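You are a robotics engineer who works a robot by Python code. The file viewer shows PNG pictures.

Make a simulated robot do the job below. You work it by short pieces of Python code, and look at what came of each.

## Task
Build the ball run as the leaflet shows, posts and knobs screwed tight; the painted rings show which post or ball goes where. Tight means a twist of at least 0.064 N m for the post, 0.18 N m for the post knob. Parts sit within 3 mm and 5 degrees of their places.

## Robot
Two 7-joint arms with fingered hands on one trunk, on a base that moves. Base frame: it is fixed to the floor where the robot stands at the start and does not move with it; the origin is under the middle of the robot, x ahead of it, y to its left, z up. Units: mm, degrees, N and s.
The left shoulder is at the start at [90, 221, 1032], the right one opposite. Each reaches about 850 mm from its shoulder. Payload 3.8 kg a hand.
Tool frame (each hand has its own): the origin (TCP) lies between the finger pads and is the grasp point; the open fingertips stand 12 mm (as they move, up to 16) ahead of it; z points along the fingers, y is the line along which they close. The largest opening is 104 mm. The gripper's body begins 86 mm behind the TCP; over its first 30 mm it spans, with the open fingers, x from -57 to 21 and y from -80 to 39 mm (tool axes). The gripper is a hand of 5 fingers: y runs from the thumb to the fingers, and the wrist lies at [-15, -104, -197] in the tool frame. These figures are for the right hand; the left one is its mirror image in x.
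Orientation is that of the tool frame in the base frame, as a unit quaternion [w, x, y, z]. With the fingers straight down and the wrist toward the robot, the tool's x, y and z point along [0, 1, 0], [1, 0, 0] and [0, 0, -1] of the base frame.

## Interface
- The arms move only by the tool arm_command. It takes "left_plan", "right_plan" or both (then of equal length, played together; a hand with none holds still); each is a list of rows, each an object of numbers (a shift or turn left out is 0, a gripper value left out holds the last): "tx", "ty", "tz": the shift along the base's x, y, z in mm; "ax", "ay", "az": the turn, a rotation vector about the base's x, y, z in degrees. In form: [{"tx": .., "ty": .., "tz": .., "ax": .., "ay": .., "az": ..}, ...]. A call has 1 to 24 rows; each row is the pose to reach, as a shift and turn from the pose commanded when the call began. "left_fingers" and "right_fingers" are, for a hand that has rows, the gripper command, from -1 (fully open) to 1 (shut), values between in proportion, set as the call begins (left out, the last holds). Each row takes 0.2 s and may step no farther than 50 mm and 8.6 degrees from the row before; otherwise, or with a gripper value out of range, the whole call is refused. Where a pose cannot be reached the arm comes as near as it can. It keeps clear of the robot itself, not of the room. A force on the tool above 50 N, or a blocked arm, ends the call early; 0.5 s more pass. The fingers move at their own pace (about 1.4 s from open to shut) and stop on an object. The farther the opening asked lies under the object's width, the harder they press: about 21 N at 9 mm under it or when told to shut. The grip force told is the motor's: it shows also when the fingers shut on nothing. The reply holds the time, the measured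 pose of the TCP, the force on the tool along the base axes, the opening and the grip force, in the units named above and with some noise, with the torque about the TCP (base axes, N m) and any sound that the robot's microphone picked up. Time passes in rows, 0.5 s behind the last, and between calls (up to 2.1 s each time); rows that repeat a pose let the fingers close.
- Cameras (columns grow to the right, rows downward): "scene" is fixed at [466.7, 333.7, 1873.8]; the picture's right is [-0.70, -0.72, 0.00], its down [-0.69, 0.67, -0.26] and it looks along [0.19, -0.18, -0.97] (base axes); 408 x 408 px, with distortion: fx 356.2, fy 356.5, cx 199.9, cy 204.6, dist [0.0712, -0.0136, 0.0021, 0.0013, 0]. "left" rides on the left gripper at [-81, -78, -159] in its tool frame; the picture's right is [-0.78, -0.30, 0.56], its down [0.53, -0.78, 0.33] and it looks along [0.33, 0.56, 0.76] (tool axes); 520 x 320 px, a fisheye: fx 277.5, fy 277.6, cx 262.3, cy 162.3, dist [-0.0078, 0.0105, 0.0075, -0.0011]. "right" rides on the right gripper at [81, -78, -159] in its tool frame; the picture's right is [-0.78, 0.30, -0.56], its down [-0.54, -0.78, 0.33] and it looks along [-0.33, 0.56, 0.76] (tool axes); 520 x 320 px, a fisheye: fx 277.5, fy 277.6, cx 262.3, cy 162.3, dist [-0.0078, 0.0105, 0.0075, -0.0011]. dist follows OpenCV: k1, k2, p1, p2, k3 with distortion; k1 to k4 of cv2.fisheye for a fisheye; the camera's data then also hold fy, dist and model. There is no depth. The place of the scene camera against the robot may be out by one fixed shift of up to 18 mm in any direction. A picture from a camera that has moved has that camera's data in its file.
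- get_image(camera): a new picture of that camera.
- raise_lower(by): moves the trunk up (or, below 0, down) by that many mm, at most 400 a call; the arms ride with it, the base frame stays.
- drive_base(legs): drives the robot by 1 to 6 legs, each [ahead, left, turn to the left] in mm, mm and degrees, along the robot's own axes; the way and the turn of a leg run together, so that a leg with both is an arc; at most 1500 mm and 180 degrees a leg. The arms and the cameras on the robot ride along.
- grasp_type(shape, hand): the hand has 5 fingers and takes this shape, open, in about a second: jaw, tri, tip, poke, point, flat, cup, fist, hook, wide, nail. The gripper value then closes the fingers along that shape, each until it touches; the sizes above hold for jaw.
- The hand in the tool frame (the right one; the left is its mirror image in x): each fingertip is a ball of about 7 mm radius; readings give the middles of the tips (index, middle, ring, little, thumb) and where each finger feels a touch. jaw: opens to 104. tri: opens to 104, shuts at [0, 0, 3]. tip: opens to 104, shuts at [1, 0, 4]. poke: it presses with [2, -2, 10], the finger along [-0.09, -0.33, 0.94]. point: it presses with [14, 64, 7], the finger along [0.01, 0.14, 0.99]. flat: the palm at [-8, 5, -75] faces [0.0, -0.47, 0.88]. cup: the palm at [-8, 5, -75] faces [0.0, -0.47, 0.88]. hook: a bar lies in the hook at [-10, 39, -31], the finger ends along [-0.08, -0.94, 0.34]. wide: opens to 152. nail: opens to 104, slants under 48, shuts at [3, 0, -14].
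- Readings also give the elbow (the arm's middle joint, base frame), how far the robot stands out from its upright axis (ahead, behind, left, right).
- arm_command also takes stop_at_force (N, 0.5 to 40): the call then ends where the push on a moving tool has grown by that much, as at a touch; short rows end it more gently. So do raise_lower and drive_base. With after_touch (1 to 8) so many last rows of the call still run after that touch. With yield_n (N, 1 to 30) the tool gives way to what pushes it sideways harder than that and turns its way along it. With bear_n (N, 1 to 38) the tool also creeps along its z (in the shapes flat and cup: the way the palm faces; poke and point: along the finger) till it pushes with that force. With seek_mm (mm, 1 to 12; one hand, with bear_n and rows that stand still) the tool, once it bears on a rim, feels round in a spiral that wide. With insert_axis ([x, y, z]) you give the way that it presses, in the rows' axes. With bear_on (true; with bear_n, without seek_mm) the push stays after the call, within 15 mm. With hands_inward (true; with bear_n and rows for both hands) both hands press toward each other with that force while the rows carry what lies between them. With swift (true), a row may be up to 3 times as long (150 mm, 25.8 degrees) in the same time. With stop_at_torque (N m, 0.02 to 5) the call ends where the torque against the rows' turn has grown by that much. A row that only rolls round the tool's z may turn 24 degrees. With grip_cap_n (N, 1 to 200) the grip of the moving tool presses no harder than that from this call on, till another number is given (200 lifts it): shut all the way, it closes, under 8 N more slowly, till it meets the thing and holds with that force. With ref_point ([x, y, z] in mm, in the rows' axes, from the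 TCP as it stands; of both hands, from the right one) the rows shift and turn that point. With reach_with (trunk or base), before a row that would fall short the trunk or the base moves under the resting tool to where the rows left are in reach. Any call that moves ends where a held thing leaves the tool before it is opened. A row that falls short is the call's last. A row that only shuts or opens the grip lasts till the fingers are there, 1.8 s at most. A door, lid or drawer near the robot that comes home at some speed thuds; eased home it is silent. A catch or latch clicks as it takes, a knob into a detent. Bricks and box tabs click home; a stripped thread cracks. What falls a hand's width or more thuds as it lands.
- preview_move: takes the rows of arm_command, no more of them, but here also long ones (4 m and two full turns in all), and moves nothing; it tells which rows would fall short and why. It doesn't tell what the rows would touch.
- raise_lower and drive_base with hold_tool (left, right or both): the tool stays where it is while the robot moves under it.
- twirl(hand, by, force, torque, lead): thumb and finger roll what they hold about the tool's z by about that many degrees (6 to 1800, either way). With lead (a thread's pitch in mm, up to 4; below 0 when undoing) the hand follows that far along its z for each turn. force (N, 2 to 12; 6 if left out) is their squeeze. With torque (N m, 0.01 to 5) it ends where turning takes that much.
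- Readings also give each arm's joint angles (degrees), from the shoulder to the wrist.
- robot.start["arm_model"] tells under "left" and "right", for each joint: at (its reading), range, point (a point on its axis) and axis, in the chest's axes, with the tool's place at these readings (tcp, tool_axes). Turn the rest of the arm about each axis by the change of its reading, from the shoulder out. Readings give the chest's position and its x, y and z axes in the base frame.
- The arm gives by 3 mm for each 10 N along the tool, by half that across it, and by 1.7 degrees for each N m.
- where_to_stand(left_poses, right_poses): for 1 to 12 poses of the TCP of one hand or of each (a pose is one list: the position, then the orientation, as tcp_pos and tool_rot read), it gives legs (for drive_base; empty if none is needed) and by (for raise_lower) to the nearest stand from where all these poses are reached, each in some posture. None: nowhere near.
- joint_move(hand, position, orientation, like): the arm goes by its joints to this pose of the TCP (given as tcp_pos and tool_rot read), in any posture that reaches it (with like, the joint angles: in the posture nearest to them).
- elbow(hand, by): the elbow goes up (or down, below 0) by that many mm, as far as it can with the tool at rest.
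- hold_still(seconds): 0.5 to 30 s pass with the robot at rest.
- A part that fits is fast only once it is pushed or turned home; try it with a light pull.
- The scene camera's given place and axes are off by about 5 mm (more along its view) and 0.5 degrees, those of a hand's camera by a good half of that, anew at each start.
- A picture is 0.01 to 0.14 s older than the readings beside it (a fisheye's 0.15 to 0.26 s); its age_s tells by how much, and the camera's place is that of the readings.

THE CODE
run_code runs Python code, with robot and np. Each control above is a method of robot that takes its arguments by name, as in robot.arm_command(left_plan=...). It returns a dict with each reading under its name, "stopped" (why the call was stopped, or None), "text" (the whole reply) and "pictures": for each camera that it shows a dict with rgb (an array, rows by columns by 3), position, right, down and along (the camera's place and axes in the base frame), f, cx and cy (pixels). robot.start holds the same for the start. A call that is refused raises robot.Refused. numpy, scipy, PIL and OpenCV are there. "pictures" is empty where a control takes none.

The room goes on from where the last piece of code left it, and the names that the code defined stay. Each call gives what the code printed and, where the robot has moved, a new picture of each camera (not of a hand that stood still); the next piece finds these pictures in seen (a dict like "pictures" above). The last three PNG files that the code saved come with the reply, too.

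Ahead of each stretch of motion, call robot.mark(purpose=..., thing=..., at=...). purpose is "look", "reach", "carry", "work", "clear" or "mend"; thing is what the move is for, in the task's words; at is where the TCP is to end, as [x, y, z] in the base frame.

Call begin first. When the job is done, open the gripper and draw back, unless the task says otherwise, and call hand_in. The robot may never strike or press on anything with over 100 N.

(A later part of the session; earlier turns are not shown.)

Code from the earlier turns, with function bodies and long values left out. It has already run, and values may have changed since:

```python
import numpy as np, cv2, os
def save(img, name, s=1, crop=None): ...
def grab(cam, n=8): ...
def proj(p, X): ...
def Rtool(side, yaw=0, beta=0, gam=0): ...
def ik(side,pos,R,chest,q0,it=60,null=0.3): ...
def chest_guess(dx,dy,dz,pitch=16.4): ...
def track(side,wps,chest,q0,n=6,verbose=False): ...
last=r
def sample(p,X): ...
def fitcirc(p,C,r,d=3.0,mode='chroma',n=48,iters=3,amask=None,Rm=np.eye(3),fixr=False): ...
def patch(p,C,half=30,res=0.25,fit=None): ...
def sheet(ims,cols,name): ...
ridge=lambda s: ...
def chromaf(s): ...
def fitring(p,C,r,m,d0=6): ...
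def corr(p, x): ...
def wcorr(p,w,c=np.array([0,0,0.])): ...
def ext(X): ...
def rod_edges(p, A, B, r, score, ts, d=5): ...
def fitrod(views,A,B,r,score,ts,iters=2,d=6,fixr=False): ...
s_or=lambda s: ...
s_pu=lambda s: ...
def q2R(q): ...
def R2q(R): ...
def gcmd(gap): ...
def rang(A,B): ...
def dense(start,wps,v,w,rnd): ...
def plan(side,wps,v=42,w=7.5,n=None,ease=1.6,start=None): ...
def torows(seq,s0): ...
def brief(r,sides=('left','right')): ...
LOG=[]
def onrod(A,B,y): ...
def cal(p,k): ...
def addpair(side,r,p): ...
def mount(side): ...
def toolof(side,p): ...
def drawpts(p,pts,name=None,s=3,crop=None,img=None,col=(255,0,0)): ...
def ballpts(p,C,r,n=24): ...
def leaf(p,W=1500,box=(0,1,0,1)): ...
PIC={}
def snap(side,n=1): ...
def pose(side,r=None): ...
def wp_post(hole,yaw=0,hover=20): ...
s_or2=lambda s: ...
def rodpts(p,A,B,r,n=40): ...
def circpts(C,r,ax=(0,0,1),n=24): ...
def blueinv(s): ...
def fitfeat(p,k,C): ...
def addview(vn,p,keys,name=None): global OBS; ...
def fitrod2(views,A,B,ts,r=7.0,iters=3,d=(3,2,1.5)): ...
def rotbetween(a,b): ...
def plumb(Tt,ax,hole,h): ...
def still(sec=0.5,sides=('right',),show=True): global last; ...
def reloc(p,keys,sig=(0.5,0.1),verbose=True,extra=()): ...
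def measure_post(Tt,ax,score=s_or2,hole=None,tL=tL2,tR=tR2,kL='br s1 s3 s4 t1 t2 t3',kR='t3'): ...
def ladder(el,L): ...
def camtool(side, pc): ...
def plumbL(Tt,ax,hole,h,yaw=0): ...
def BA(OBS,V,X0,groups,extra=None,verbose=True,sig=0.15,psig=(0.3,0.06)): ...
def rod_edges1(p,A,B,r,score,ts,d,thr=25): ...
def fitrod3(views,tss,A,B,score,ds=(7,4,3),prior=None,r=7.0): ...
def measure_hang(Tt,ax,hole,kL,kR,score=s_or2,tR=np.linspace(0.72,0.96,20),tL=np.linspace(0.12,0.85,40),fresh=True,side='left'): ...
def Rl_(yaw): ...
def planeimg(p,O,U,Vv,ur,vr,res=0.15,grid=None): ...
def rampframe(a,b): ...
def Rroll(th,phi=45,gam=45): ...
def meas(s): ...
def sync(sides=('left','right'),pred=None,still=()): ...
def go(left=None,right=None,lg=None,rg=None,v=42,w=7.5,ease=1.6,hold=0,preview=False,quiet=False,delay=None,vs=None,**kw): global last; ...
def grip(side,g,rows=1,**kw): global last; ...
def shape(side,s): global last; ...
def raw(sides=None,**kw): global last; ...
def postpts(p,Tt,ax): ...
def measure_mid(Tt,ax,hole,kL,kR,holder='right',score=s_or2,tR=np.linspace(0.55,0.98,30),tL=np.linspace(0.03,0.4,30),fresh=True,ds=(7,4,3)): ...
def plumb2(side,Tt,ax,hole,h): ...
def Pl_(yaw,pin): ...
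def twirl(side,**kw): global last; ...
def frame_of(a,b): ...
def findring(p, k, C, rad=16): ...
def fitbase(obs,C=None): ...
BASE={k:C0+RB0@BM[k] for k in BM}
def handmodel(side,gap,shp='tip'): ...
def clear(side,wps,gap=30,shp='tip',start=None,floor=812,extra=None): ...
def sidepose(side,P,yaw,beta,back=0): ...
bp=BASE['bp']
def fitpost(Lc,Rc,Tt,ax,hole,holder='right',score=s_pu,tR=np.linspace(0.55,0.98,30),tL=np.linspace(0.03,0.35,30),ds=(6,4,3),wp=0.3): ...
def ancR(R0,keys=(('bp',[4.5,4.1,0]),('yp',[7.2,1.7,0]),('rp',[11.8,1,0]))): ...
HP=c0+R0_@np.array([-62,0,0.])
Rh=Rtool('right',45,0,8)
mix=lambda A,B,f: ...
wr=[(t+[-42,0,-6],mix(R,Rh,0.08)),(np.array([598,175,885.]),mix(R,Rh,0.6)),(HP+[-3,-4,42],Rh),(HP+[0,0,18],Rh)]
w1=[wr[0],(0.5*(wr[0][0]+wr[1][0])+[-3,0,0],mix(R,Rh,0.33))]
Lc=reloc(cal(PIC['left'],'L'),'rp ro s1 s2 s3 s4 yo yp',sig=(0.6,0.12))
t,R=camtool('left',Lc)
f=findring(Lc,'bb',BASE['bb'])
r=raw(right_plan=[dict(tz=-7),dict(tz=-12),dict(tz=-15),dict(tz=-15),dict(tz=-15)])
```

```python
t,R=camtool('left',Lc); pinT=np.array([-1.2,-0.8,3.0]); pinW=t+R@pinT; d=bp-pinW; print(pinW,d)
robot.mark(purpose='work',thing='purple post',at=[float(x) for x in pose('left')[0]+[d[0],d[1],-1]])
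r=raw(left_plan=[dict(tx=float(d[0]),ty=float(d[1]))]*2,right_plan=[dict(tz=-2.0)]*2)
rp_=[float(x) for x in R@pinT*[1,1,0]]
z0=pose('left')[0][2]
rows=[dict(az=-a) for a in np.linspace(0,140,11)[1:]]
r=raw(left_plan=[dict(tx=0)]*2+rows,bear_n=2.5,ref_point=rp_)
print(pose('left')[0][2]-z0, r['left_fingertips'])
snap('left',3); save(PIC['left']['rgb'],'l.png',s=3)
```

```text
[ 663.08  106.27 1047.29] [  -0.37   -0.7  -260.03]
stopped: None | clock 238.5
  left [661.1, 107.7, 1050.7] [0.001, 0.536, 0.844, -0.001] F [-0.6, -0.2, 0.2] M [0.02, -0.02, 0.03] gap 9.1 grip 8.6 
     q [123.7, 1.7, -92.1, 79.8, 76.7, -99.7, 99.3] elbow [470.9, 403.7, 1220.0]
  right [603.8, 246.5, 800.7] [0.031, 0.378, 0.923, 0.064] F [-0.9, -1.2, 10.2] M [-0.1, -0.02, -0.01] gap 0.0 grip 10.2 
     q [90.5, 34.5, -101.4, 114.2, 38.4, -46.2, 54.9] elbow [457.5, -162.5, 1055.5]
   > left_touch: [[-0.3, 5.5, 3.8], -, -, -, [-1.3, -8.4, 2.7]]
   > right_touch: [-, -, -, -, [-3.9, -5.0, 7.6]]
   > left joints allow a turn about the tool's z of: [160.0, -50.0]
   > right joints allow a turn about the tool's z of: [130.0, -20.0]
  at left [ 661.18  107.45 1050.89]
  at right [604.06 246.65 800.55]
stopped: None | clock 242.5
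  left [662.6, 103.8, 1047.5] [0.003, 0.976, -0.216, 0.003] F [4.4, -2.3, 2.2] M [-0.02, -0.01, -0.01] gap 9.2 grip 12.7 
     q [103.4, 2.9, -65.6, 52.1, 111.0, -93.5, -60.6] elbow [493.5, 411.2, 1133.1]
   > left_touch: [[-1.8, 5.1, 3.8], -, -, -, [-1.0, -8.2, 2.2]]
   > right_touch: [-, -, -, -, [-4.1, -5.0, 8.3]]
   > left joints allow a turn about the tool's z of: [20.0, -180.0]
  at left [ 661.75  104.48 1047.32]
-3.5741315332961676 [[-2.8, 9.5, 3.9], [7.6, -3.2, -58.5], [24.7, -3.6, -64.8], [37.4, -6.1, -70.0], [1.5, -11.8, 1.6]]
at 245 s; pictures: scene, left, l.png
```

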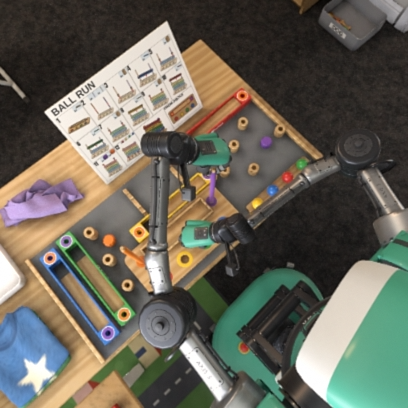

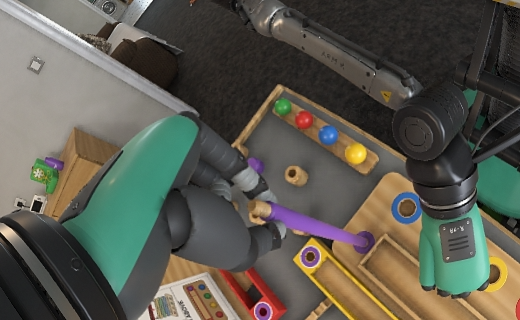

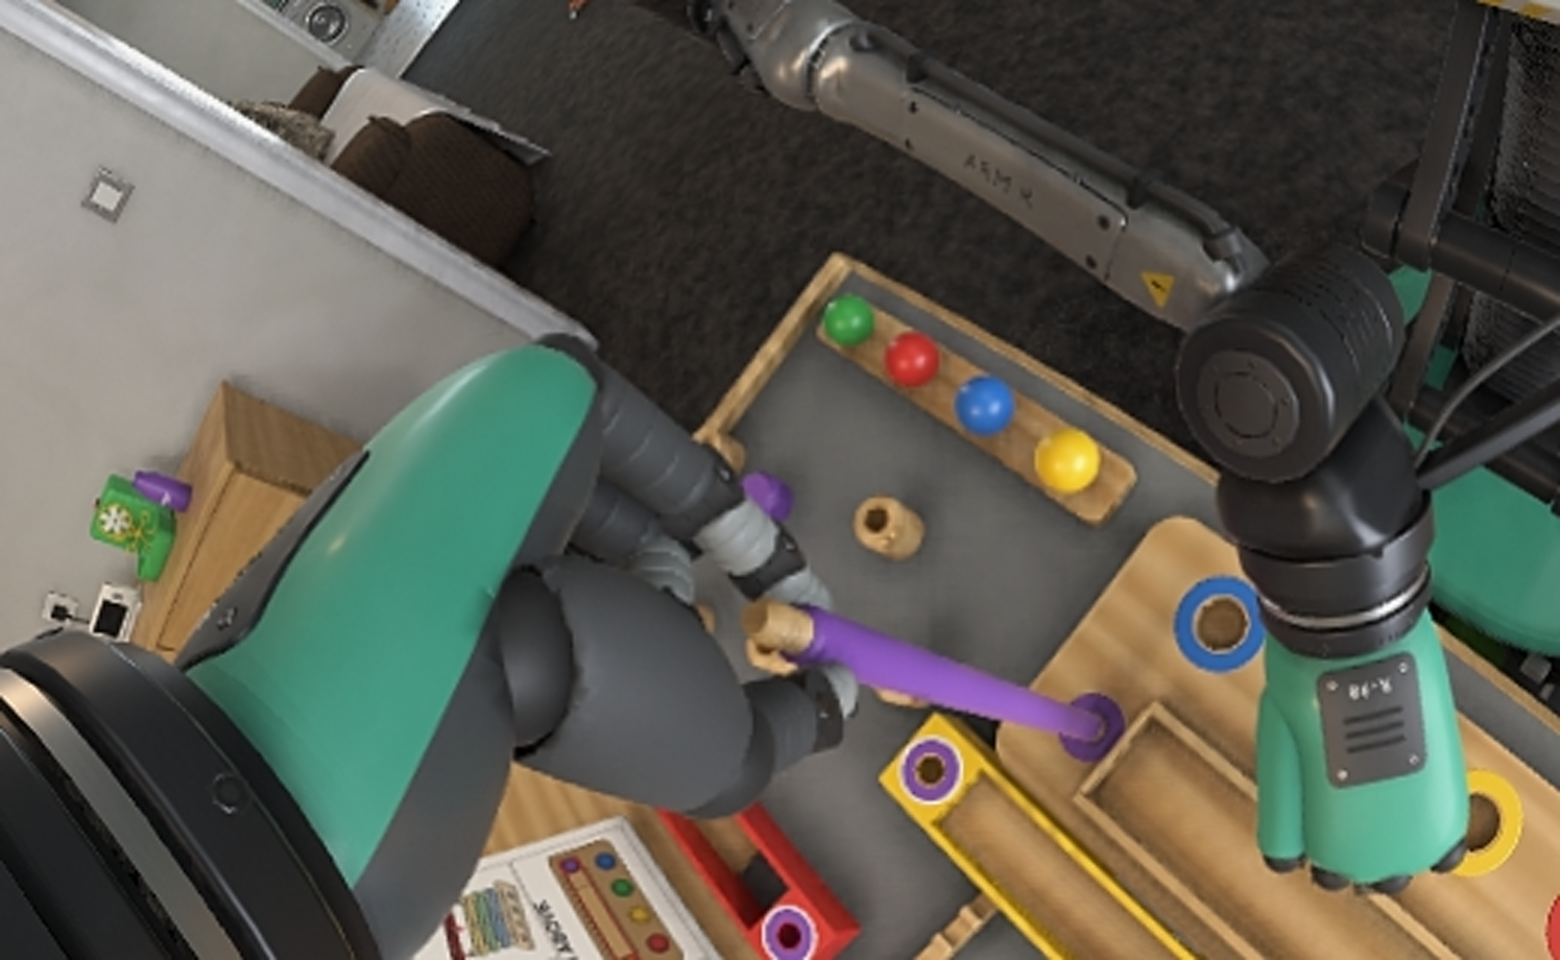

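```python
Lc=reloc(cal(PIC['left'],'L'),'rp s2 yp bb',sig=(0.8,0.12)); t,R=camtool('left',Lc); print(t,pose('left')[0])
offL=np.array([0.8,-0.3,0])
pin=np.array([bp[0],bp[1],1044.5]); PL=Pl_(-40,pin)-offL
print(PL)
r=go(left=[(PL,Rl_(-40))],lg=gcmd(24),delay={'left':2},w=20,hold=1)
snap('left',3); save(PIC['left']['rgb'],'l.png',s=3)
```

```text
reloc ['rp', 's2', 'yp', 'bb'] before [ 0.8  -0.58] x [-0.41  0.7   1.6  -0.1  -0.09 -0.04] rms 0.17
[ 663.18  103.58 1047.12] [ 661.75  104.48 1047.32]
[ 663.22  105.56 1047.5 ]
stopped: None | clock 251.1
  left [662.3, 106.2, 1049.1] [-0.001, 0.905, 0.425, -0.003] F [0.3, -0.9, 0.2] M [0.0, -0.02, 0.0] gap 22.8 grip 0.0 
     q [111.6, 19.2, -79.5, 90.9, 80.4, -72.6, 34.9] elbow [479.6, 494.7, 1157.8]
   > right_touch: [-, -, -, -, [-3.4, -1.3, 5.5]]
   > left joints allow a turn about the tool's z of: [90.0, -110.0]
  at left [ 663.06  106.07 1047.75] err [-0.16  0.51  0.25] [0.01 0.2  0.18]
at 254 s; pictures: scene, left, l.png
```

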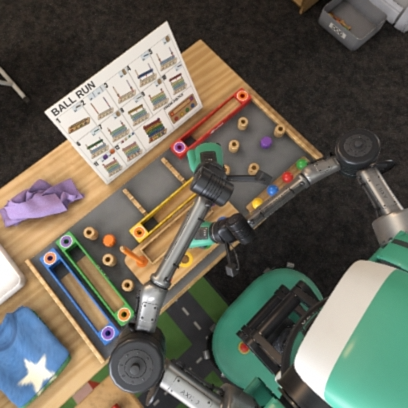

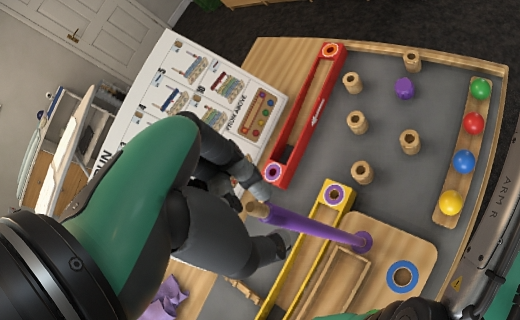

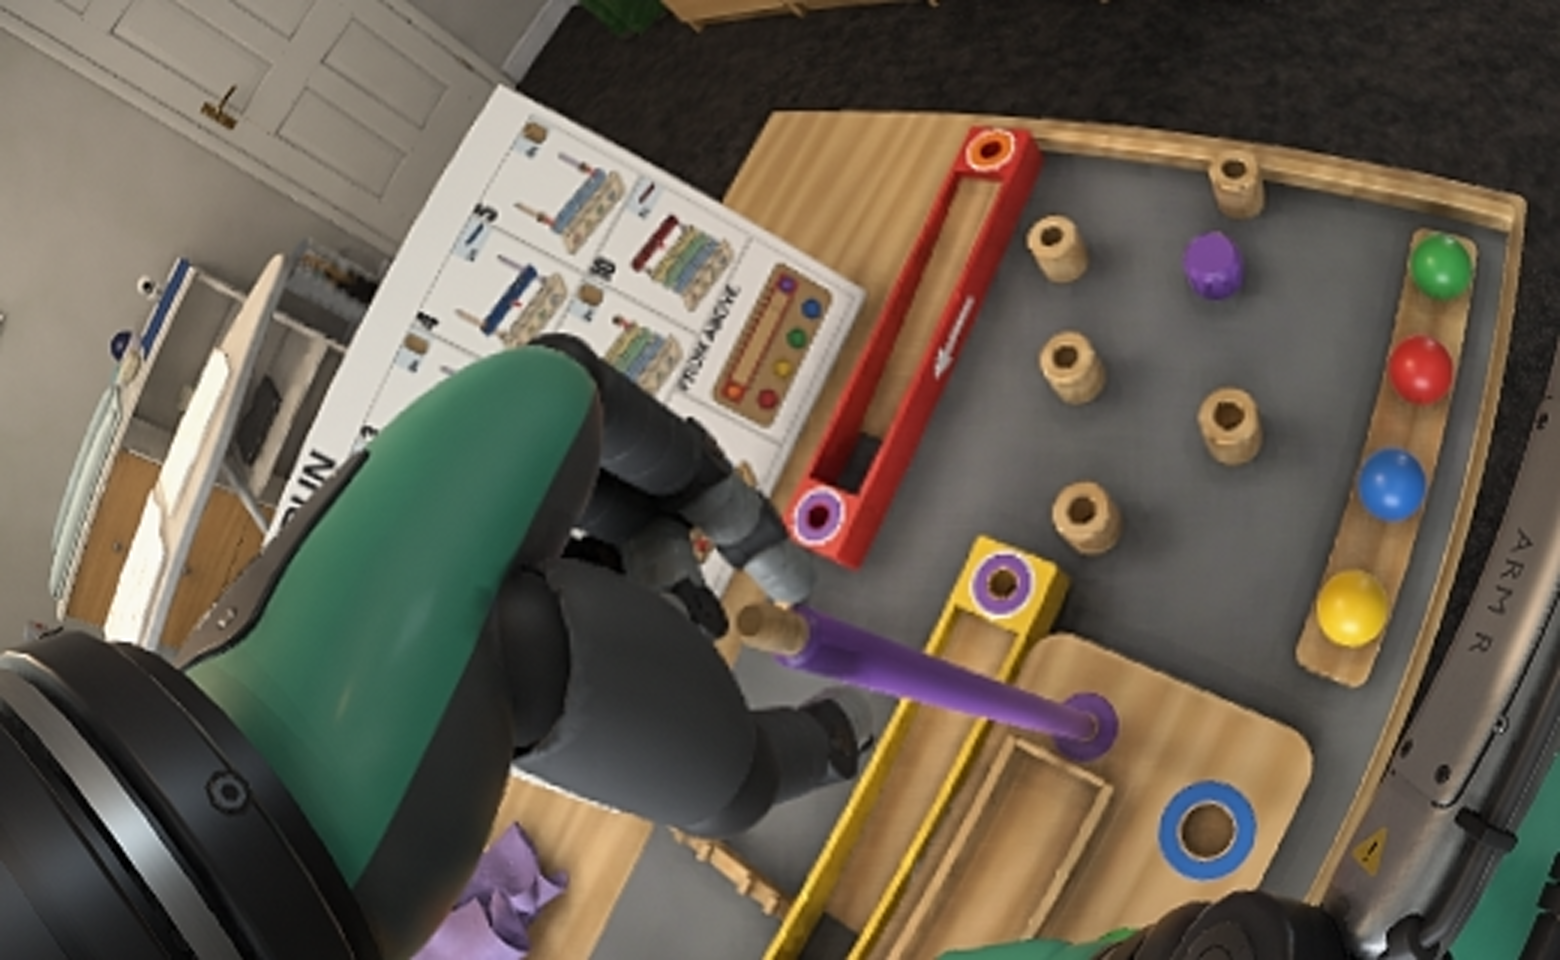

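```python
VIEWS_L=[]
Lc=reloc(cal(PIC['left'],'L'),'rp ro s1 s2 s3 s4 s5 yp',sig=(0.8,0.12)); VIEWS_L.append(Lc)
t,R=camtool('left',Lc); print(t,pose('left')[0])
for k in('bb','bp'):
    f=findring(Lc,k,BASE[k]); print(k,f['C']-BASE[k],f['res'])
def postin(Lc,hole,score,ztop):
    def pr(a,b):
        u=(b-a)/np.linalg.norm(b-a); return np.r_[np.cross(hole-a,u)*2,u[:2]*300]
    A,B,rr,e,n=fitrod3([Lc],[np.linspace(0.06,0.9,40)],hole+[0,0,ztop-hole[2]-15],hole+[0,0,ztop-hole[2]-275],score,ds=(5,3),prior=pr)
    ax=(A-B)/np.linalg.norm(A-B); t,R=camtool('left',Lc); Q=A+ax*((t[2]-3)-A[2])/ax[2]
    print('A',A,'B',B,rr,e,n,'pin in tool',R.T@(Q-t))
    pts=postpts(Lc,A+ax*15,ax); uv=proj(Lc,pts); lo=np.maximum(uv.min(0)-12,0).astype(int); hi=np.minimum(uv.max(0)+12,[520,320]).astype(int)
    drawpts(Lc,pts,'a.png',9,(lo[0],lo[1],hi[0],hi[1]),col=(0,255,255)); return R.T@(Q-t)
postin(Lc,bp,s_pu,1068)
```

```text
reloc ['rp', 'ro', 's1', 's2', 's3', 's4', 's5', 'yp'] before [0.24 0.35] x [-0.48 -0.28 -0.22  0.01  0.01 -0.06] rms 0.12
[ 663.63  106.43 1047.57] [ 663.06  106.07 1047.75]
bb [-0.97  0.6   0.  ] 0.10453599192538476
bp [-0.91  0.55  0.  ] 0.1703112300099363
A [ 662.71  106.04 1053.  ] B [662.69 106.02 793.  ] [0.05] 0.05828672093683583 [78] pin in tool [-0.88 -0.45  3.  ]
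at 254 s; pictures: a.png
```

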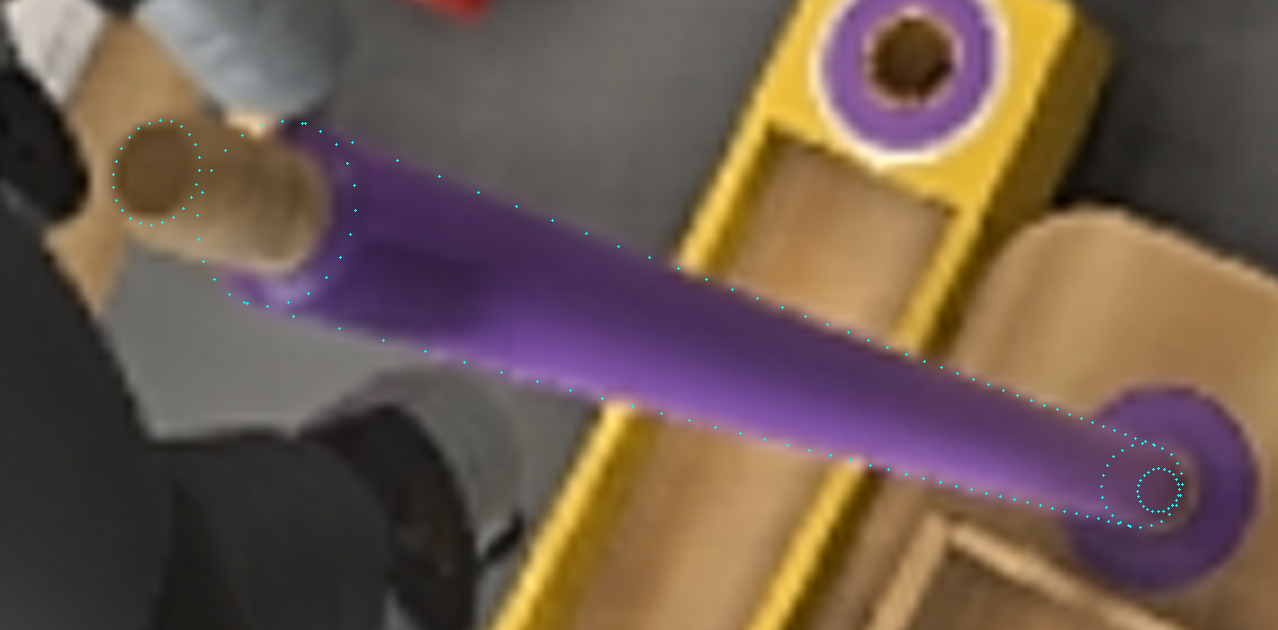

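```python
robot.mark(purpose='work',thing='purple post',at=[float(x) for x in pose('left')[0]+[0,0,-8]])
r=twirl('left',by=1100,lead=3,force=8,torque=0.08)
print(r['text'][-400:]); print(r['right_force'])
snap('left',3); save(PIC['left']['rgb'],'l.png',s=3)
```

```text
stopped: it turns too hard, or the strokes slip, at about 0.01 N m | clock 344.9
  left [656.1, 98.3, 1040.5] [0.001, 0.817, 0.577, -0.005] F [0.1, 0.4, 0.4] M [0.01, 0.0, 0.0] gap 30.3 grip 0.0 
     q [111.9, 14.5, -80.4, 92.6, 70.3, -82.0, 59.6] elbow [483.6, 467.1, 1163.7]
   > fingers rolled: 1086.0
   > strokes: 28
   > stopped: it turns too hard, or the strokes slip, at about 0.01 N m
  moved [-6.36 -8.76 -7.01] [[0.5, 22.0, 4.2], [7.8, -4.3, -46.9], [24.7, -7.5, -56.3], [35.8, -7.7, -61.7], [-0.3, -22.6, 3.6]]
.9]
right_elbow: [456.8, -163.1, 1053.6]
trunk travel left (down, up): [-185.0, 271.0]
robot x, y, heading: [140.7, 200.1, 0.5]
stands out: [566.0, 387.0, 335.0, 433.0]
chest position: [158.3, 190.6, 1112.6]
chest axes: [[0.9827, 0.0058, -0.1853], [-0.0044, 1.0, 0.0083], [0.1854, -0.0073, 0.9826]]
fingers rolled: 1086.0
strokes: 28
stopped: it turns too hard, or the strokes slip, at about 0.01 N m
[1.0, 0.0, 1.8]
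at 347 s; pictures: scene, left, l.png
```

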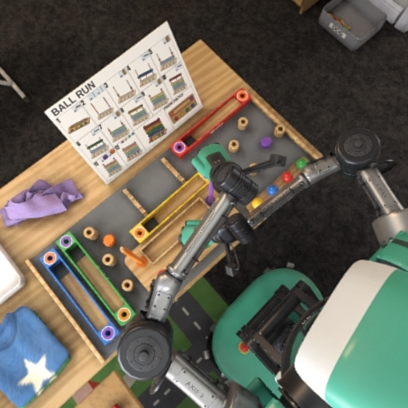

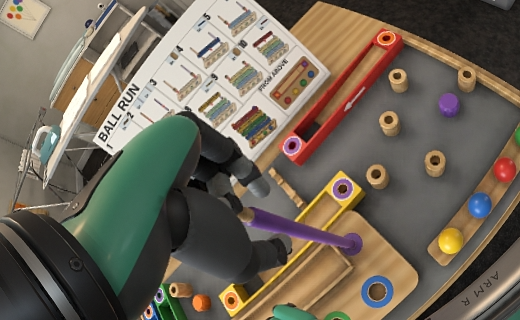

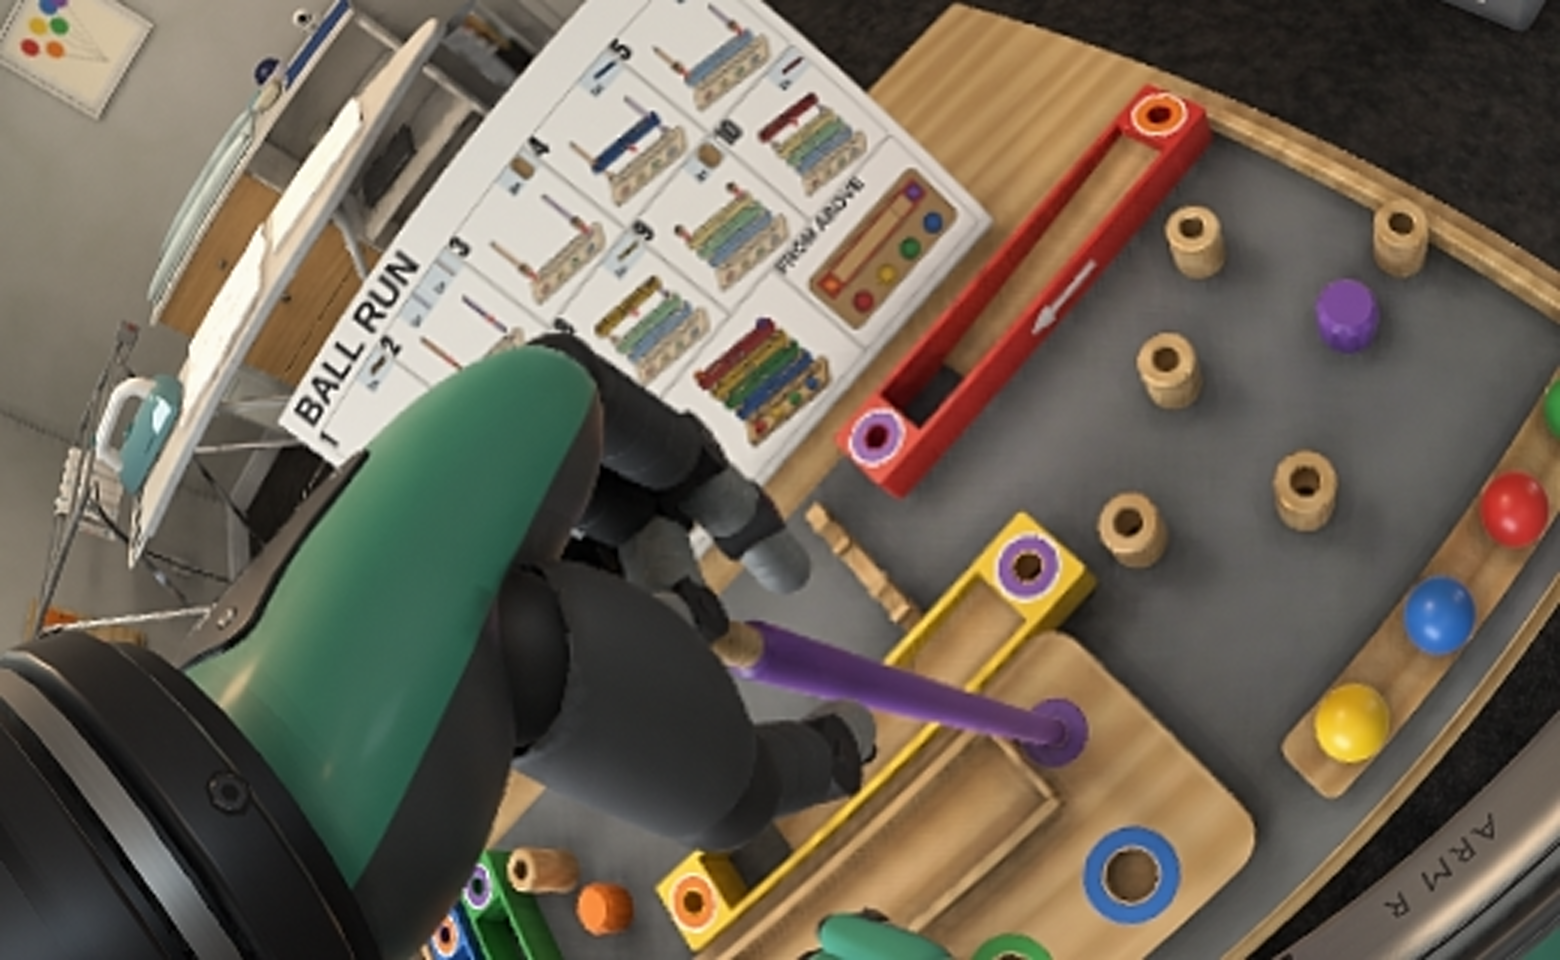

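```python
print(last['text'])
Lc=reloc(cal(PIC['left'],'L'),'rp ro s1 s2 s3 s4 s5',sig=(0.8,0.12)); VIEWS_L.append(Lc)
t,R=camtool('left',Lc); print(t,pose('left')[0])
Sx=grab('scene',8); Sc=reloc(cal(Sx,'S'),'uo up gp go rp ro s1 s2 s3 s4 t1 t3')
fitbase([(Lc,'bp bb'),(Sc,'br bo')]); bp=BASE['bp']; bo=BASE['bo']
postin(Lc,bp,s_pu,1060.5)
snap('right',3); save(PIC['right']['rgb'],'r.png',s=2)
```

```text
clock: 344.9
left_tcp_pos: [656.1, 98.3, 1040.5]
left_tool_rot: [0.001, 0.817, 0.577, -0.005]
left_force: [0.1, 0.4, 0.4]
left_moment: [0.01, 0.0, 0.0]
left_finger_gap: 30.3
left_grip_force: 0.0
left_shape: tip
left_fingertips: [[0.5, 22.0, 4.2], [7.8, -4.3, -46.9], [24.7, -7.5, -56.3], [35.8, -7.7, -61.7], [-0.3, -22.6, 3.6]]
left_joint angles: [111.9, 14.5, -80.4, 92.6, 70.3, -82.0, 59.6]
left_elbow: [483.6, 467.1, 1163.7]
right_tcp_pos: [605.2, 247.5, 802.5]
right_tool_rot: [0.032, 0.378, 0.923, 0.066]
right_force: [1.0, 0.0, 1.8]
right_moment: [-0.02, 0.01, 0.02]
right_finger_gap: 0.0
right_grip_force: 10.0
right_shape: tip
right_fingertips: [[2.2, 1.2, 2.9], [-7.8, -3.7, -48.2], [-25.1, -6.9, -55.6], [-36.1, -7.5, -62.1], [-6.4, -3.6, 2.3]]
right_joint angles: [90.7, 34.6, -101.1, 114.5, 38.4, -46.4, 54.9]
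right_elbow: [456.8, -163.1, 1053.6]
trunk travel left (down, up): [-185.0, 271.0]
robot x, y, heading: [140.7, 200.1, 0.5]
stands out: [566.0, 387.0, 335.0, 433.0]
chest position: [158.3, 190.6, 1112.6]
chest axes: [[0.9827, 0.0058, -0.1853], [-0.0044, 1.0, 0.0083], [0.1854, -0.0073, 0.9826]]
fingers rolled: 1086.0
strokes: 28
stopped: it turns too hard, or the strokes slip, at about 0.01 N m
reloc ['rp', 'ro', 's1', 's2', 's3', 's4', 's5'] before [0.53 0.29] x [-0.66 -0.23  0.14 -0.01 -0.01 -0.08] rms 0.09
[ 657.84   97.12 1041.52] [ 656.7    97.3  1040.74]
reloc ['uo', 'up', 'gp', 'go', 'rp', 'ro', 's2', 's3', 's4', 't1', 't3'] before [-0.16  0.04] x [ 0.04 -0.08 -0.26  0.    0.02 -0.02] rms 0.23
   bp [1.43 0.99] 0.1 41
   bb [1.25 0.41] 0.08 48
   bo [-0.43  0.12] 0.21 43
base moved [0.51 0.9  0.37] rms 0.2 bo [671.75 386.3  787.24] bp [664.12 106.44 787.26] yaw -1.56
A [ 664.08  106.67 1045.5 ] B [664.05 106.66 785.5 ] [-0.02] 0.09592550720631193 [75] pin in tool [11.11  2.67  2.9 ]
at 355 s; pictures: a.png, r.png
```

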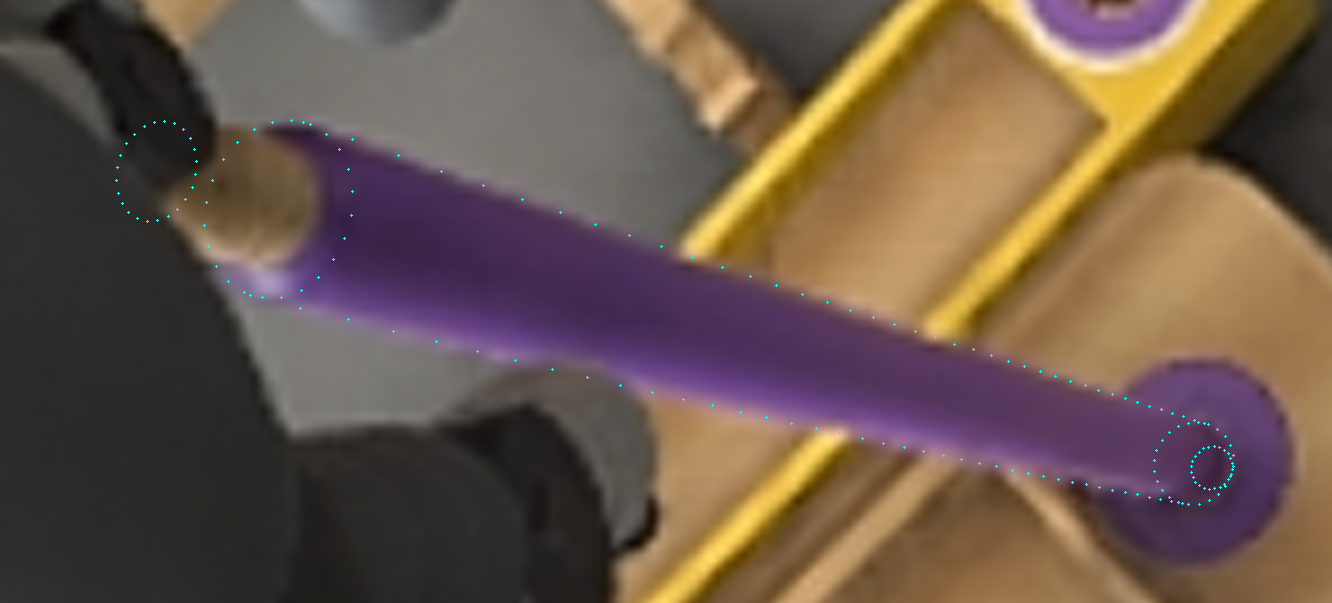

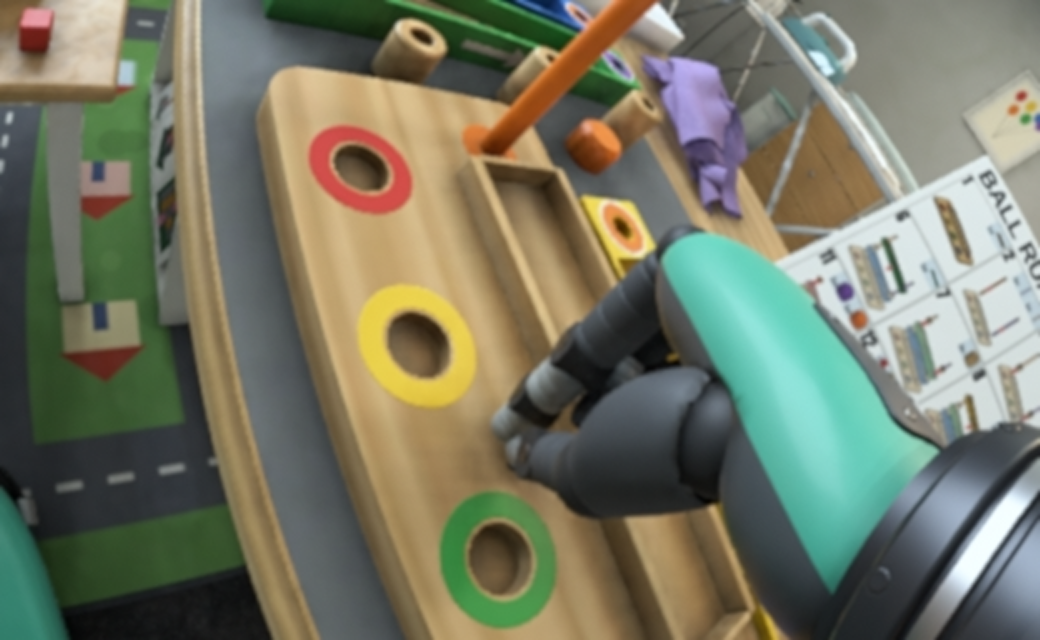

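```python
for r in LOG[-6:]: print(r['clock'],r['right_tcp_pos'],r['right_force'])
r=robot.preview_move(left_plan=[dict(tz=0)]); print(r.keys()); print(r['text'])
r=robot.preview_move(left_plan=[dict(tz=0)]); print(r['text'])
```

```text
230.5 [605.8, 247.4, 812.4] [-0.5, 0.1, -0.7]
235.9 [605.9, 247.1, 799.8] [-1.8, -1.5, 7.8]
238.5 [603.8, 246.5, 800.7] [-0.9, -1.2, 10.2]
242.5 [603.7, 246.6, 800.5] [-1.2, -1.9, 10.4]
251.1 [605.0, 247.7, 799.2] [0.1, -0.1, 6.9]
344.9 [605.2, 247.5, 802.5] [1.0, 0.0, 1.8]
dict_keys(['stopped', 'text', 'every row is in reach', 'left fingertips at the last pose, as now bent (base frame)', 'pictures'])
every row is in reach
left fingertips at the last pose, as now bent (base frame): [[678.0, 90.0, 1038.0], [656.0, 106.0, 1089.0], [659.0, 123.0, 1098.0], [662.0, 134.0, 1103.0], [635.0, 105.0, 1039.0]]
every row is in reach
left fingertips at the last pose, as now bent (base frame): [[678.0, 90.0, 1038.0], [656.0, 106.0, 1089.0], [659.0, 123.0, 1098.0], [662.0, 134.0, 1103.0], [635.0, 105.0, 1039.0]]
at 357 s; pictures: scene
```

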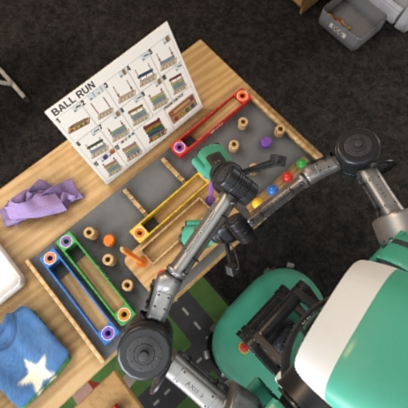

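```python
offL=np.array([1.0,-0.1,0])
robot.mark(purpose='reach',thing='purple post',at=[float(bp[0]),float(bp[1]),1040.])
t,R=pose('left'); Pq=np.array([bp[0],bp[1],1084.])-offL
r=go(left=[(t+[2,3,24],R),(Pq,Rl_(-10))],v=25,quiet=True)
r=shape('left','tri')
snap('left',2); save(PIC['left']['rgb'],'l.png',s=2)
```

```text
shape left tri None [[-8.1, 57.8, 2.8], [9.1, 52.4, 4.0], [24.7, -7.5, -56.3], [35.8, -7.7, -61.7], [-0.5, -58.7, 1.8]]
at 363 s; pictures: scene, left, l.png
```

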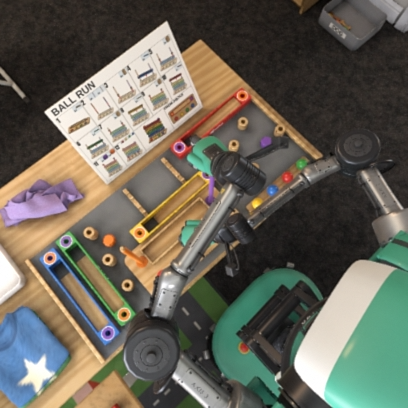

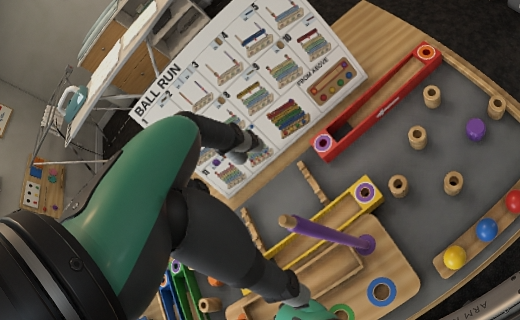

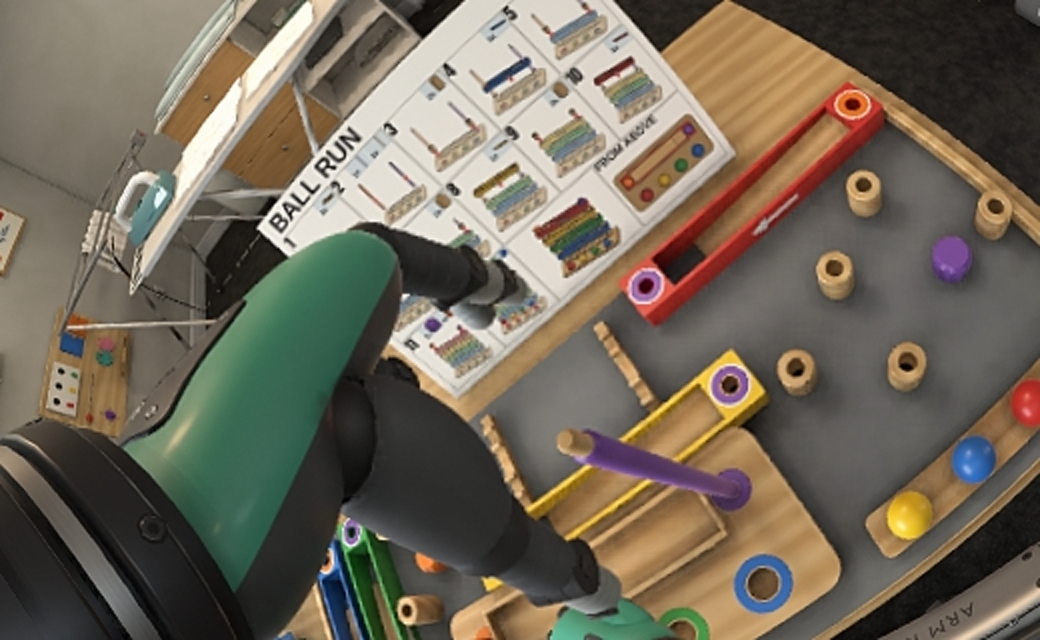

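```python
Lc=reloc(cal(PIC['left'],'L'),'rp ro s1 s2 s3 s4 s5',sig=(0.8,0.12)); VIEWS_L.append(Lc)
t,R=camtool('left',Lc); offL=t-pose('left')[0]; print(offL)
fitbase([(Lc,'bp bb bg')]); bp=BASE['bp']; bo=BASE['bo']
pinT=np.array([0.3,0.6,3.0]); Rt=Rl_(-10); PL=np.array([bp[0],bp[1],1036.])-Rt@pinT-offL*[1,1,0]
tr,Rr=pose('right')
r=go(left=[(PL,Rt)],right=[(tr+[0,0,-3],Rr)],lg=gcmd(28),v=10,hold=2)
print(r['left_fingertips'])
snap('left',3); Lc=reloc(cal(PIC['left'],'L'),'rp ro s1 s2 s3 s4 s5 ',sig=(0.8,0.12)); postin(Lc,bp,s_pu,1060.5)
```

```text
reloc ['rp', 'ro', 's1', 's2', 's3', 's4', 's5'] before [0.81 0.75] x [-0.47 -0.64  0.99  0.03 -0.05 -0.12] rms 0.12
[0.82 0.05 0.17]
   bp [-0.12  0.24] 0.1 40
   bb [-0.1   0.09] 0.11 48
   bg [-0.35  0.23] 0.15 22
base moved [-0.37  0.29  0.11] rms 0.05 bo [671.11 386.59 787.24] bp [664.   106.73 787.26] yaw -1.45
stopped: None | clock 367.5
  left [662.9, 108.5, 1038.8] [0.001, 0.767, 0.642, -0.001] F [-0.3, -0.4, 0.5] M [-0.01, 0.0, 0.01] gap 25.1 grip 0.1 
     q [113.5, 13.6, -82.1, 92.1, 68.6, -86.1, 68.3] elbow [482.8, 461.9, 1172.0]
  right [604.3, 247.4, 799.2] [0.032, 0.377, 0.923, 0.066] F [0.7, 0.8, 2.4] M [-0.03, 0.0, 0.0] gap 0.0 grip 9.7 
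     q [90.4, 34.6, -101.0, 114.6, 38.0, -46.3, 55.0] elbow [456.7, -159.4, 1049.7]
   > left_mean force: [0.06, 0.14, 0.28]
   > right_mean force: [-0.32, -0.54, 4.7]
   > left joints allow a turn about the tool's z of: [130.0, -80.0]
   > right joints allow a turn about the tool's z of: [130.0, -20.0]
  at left [ 662.7   107.13 1039.36] err [0.16 0.65 0.36] [-0.07  0.02 -0.07]
  at right [604.95 247.78 799.78] err [-0.47  0.14  0.14] [-0.   -0.04  0.07]
[[-8.7, 20.3, 3.9], [9.2, 20.8, 3.7], [24.7, -7.5, -56.3], [35.8, -7.7, -61.7], [-0.2, -21.1, 3.3]]
reloc ['rp', 'ro', 's1', 's2', 's3', 's4', 's5'] before [0.31 0.2 ] x [ 0.15 -0.47  0.85 -0.   -0.02 -0.  ] rms 0.11
A [ 664.02  106.76 1045.5 ] B [663.96 106.79 785.5 ] [0.01] 0.08217900765409493 [74] pin in tool [-0.25  0.6   3.  ]
at 370 s; pictures: scene, left, a.png
```

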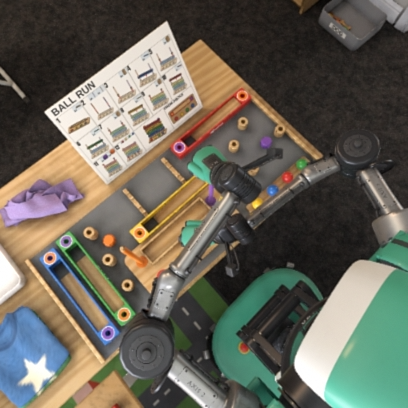

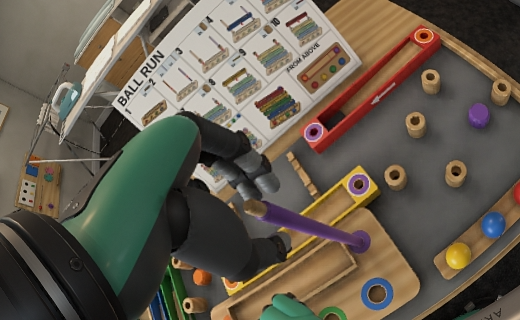

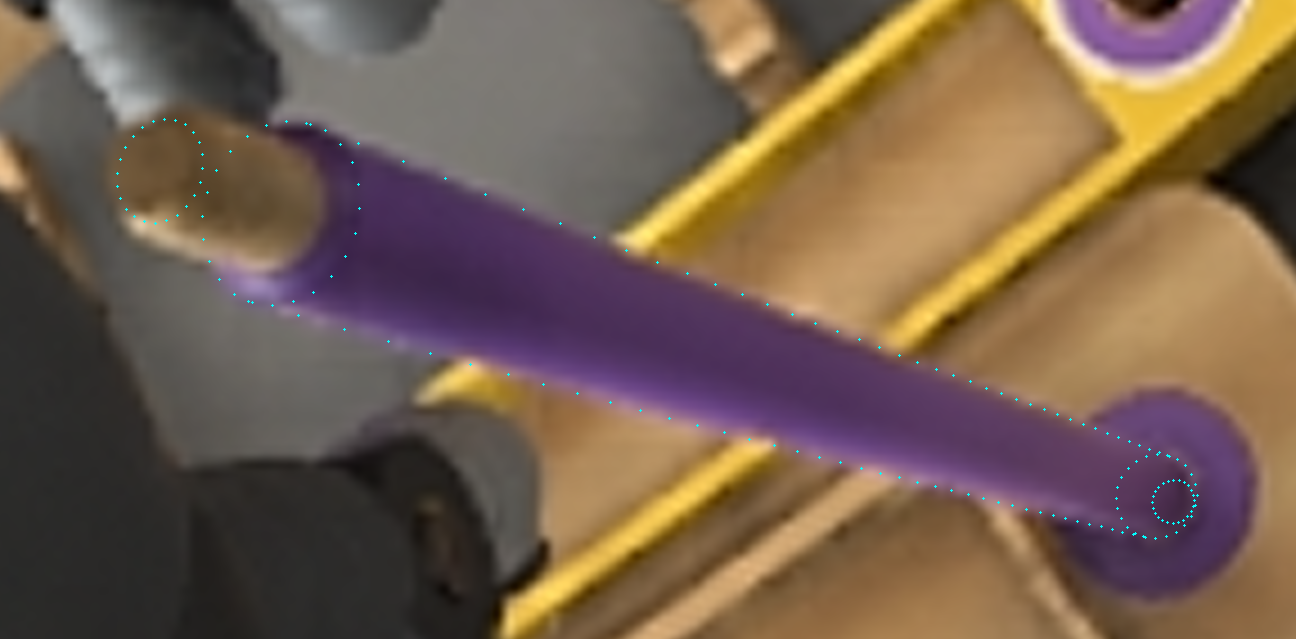

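```python
robot.mark(purpose='work',thing='purple post',at=[float(x) for x in pose('left')[0]])
r=raw(left_plan=[dict(tx=0)]*5,right_plan=[dict(tz=-1),dict(tz=-2)]+[dict(tz=-2)]*3,left_fingers=1.0,grip_cap_n=13)
print(r['left_fingertips'])
snap('left',2); save(PIC['left']['rgb'],'l.png',s=7,crop=(200,150,380,280))
```

```text
stopped: None | clock 371.9
  left [662.5, 108.3, 1038.8] [0.0, 0.767, 0.642, -0.001] F [-0.2, 1.3, -0.3] M [0.01, -0.02, 0.02] gap 4.4 grip 9.5 
     q [113.5, 13.6, -82.1, 92.1, 68.7, -86.1, 68.2] elbow [482.8, 461.9, 1172.0]
  right [603.9, 246.9, 799.0] [0.032, 0.377, 0.923, 0.067] F [-1.7, 0.0, 5.3] M [-0.02, 0.02, -0.01] gap 0.0 grip 13.3 
     q [90.4, 34.7, -101.0, 114.6, 37.9, -46.2, 55.0] elbow [455.9, -161.2, 1051.1]
   > left_mean force: [0.05, 0.16, 0.41]
   > left_touch: [[-4.2, 6.2, 4.1], [4.2, 5.2, 6.1], -, -, [-0.4, -6.3, 2.3]]
   > right_mean force: [-0.94, 0.61, 4.89]
   > left joints allow a turn about the tool's z of: [130.0, -80.0]
   > right joints allow a turn about the tool's z of: [130.0, -20.0]
  at left [ 662.42  107.82 1039.48]
  at right [604.43 247.78 800.05]
[[-9.1, 9.4, 3.8], [7.6, 7.9, 4.0], [25.2, -6.1, -56.2], [36.2, -7.4, -63.6], [0.3, -11.4, 3.0]]
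at 374 s; pictures: scene, left, l.png
```

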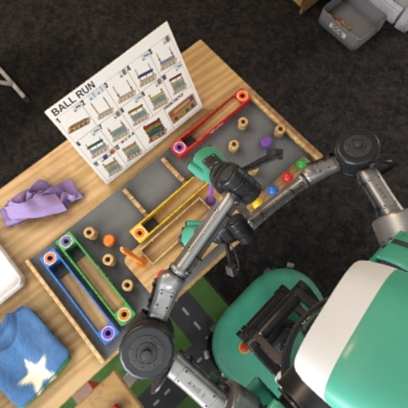

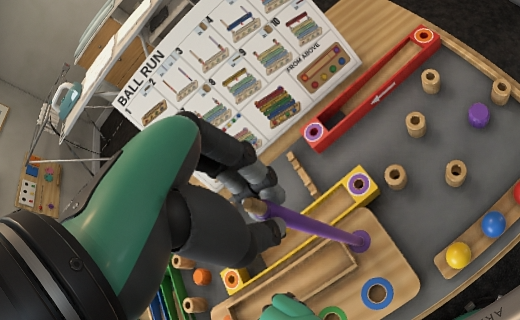

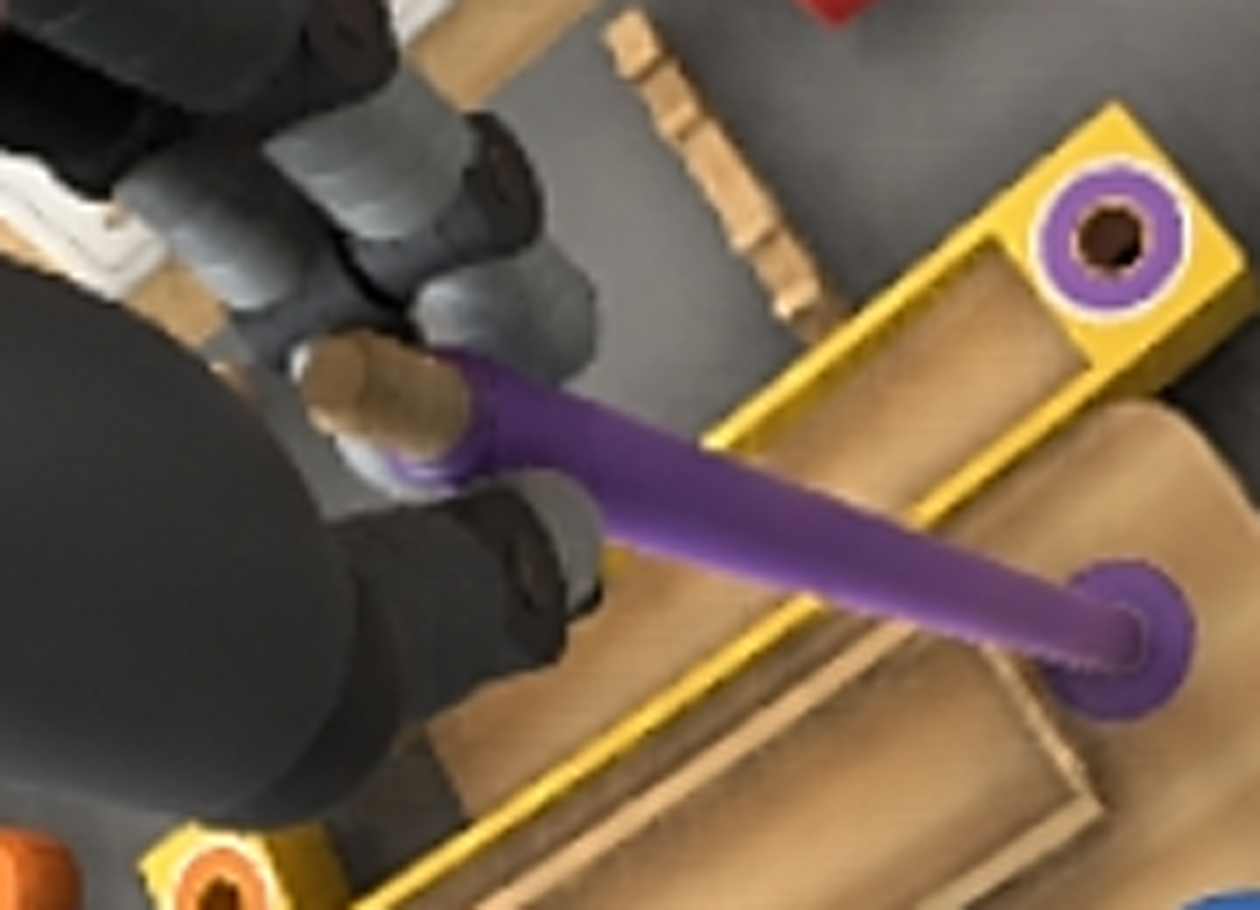

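```python
r=raw(left_plan=[dict(az=-4.0*i) for i in range(1,11)],stop_at_torque=0.085)
print(r['left_fingertips'],r['right_force'], np.degrees(np.arctan2(pose('left')[1][1,1],pose('left')[1][0,1])))
snap('left',2); save(PIC['left']['rgb'],'l.png',s=7,crop=(200,150,380,280))
```

```text
stopped: stopped in row 10 (left hand): the torque grew by the amount asked; the commanded pose is now the measured one | clock 379.2
  left [664.4, 109.5, 1038.9] [-0.001, 0.931, 0.366, 0.003] F [2.4, 1.6, -0.4] M [-0.02, 0.02, 0.04] gap 3.9 grip 13.6 
     q [107.3, 20.0, -76.1, 91.0, 80.7, -72.1, 25.7] elbow [485.3, 496.4, 1140.3]
   > left_touch: [[-6.2, 6.8, 3.0], [5.4, 2.1, 2.8], -, -, [5.0, -2.2, 1.4]]
   > left joints allow a turn about the tool's z of: [90.0, -120.0]
   > stopped in row 10 (left hand): the torque grew by the amount asked; the commanded pose is now the measured one
  at left [ 663.69  108.71 1039.46]
[[-8.4, 9.8, 2.5], [9.3, 5.2, 2.4], [25.2, -4.1, -64.9], [37.4, -5.0, -70.5], [7.0, -6.6, 0.6]] [0.2, 0.3, 1.2] -47.07643786928986
at 381 s; pictures: scene, left, l.png
```

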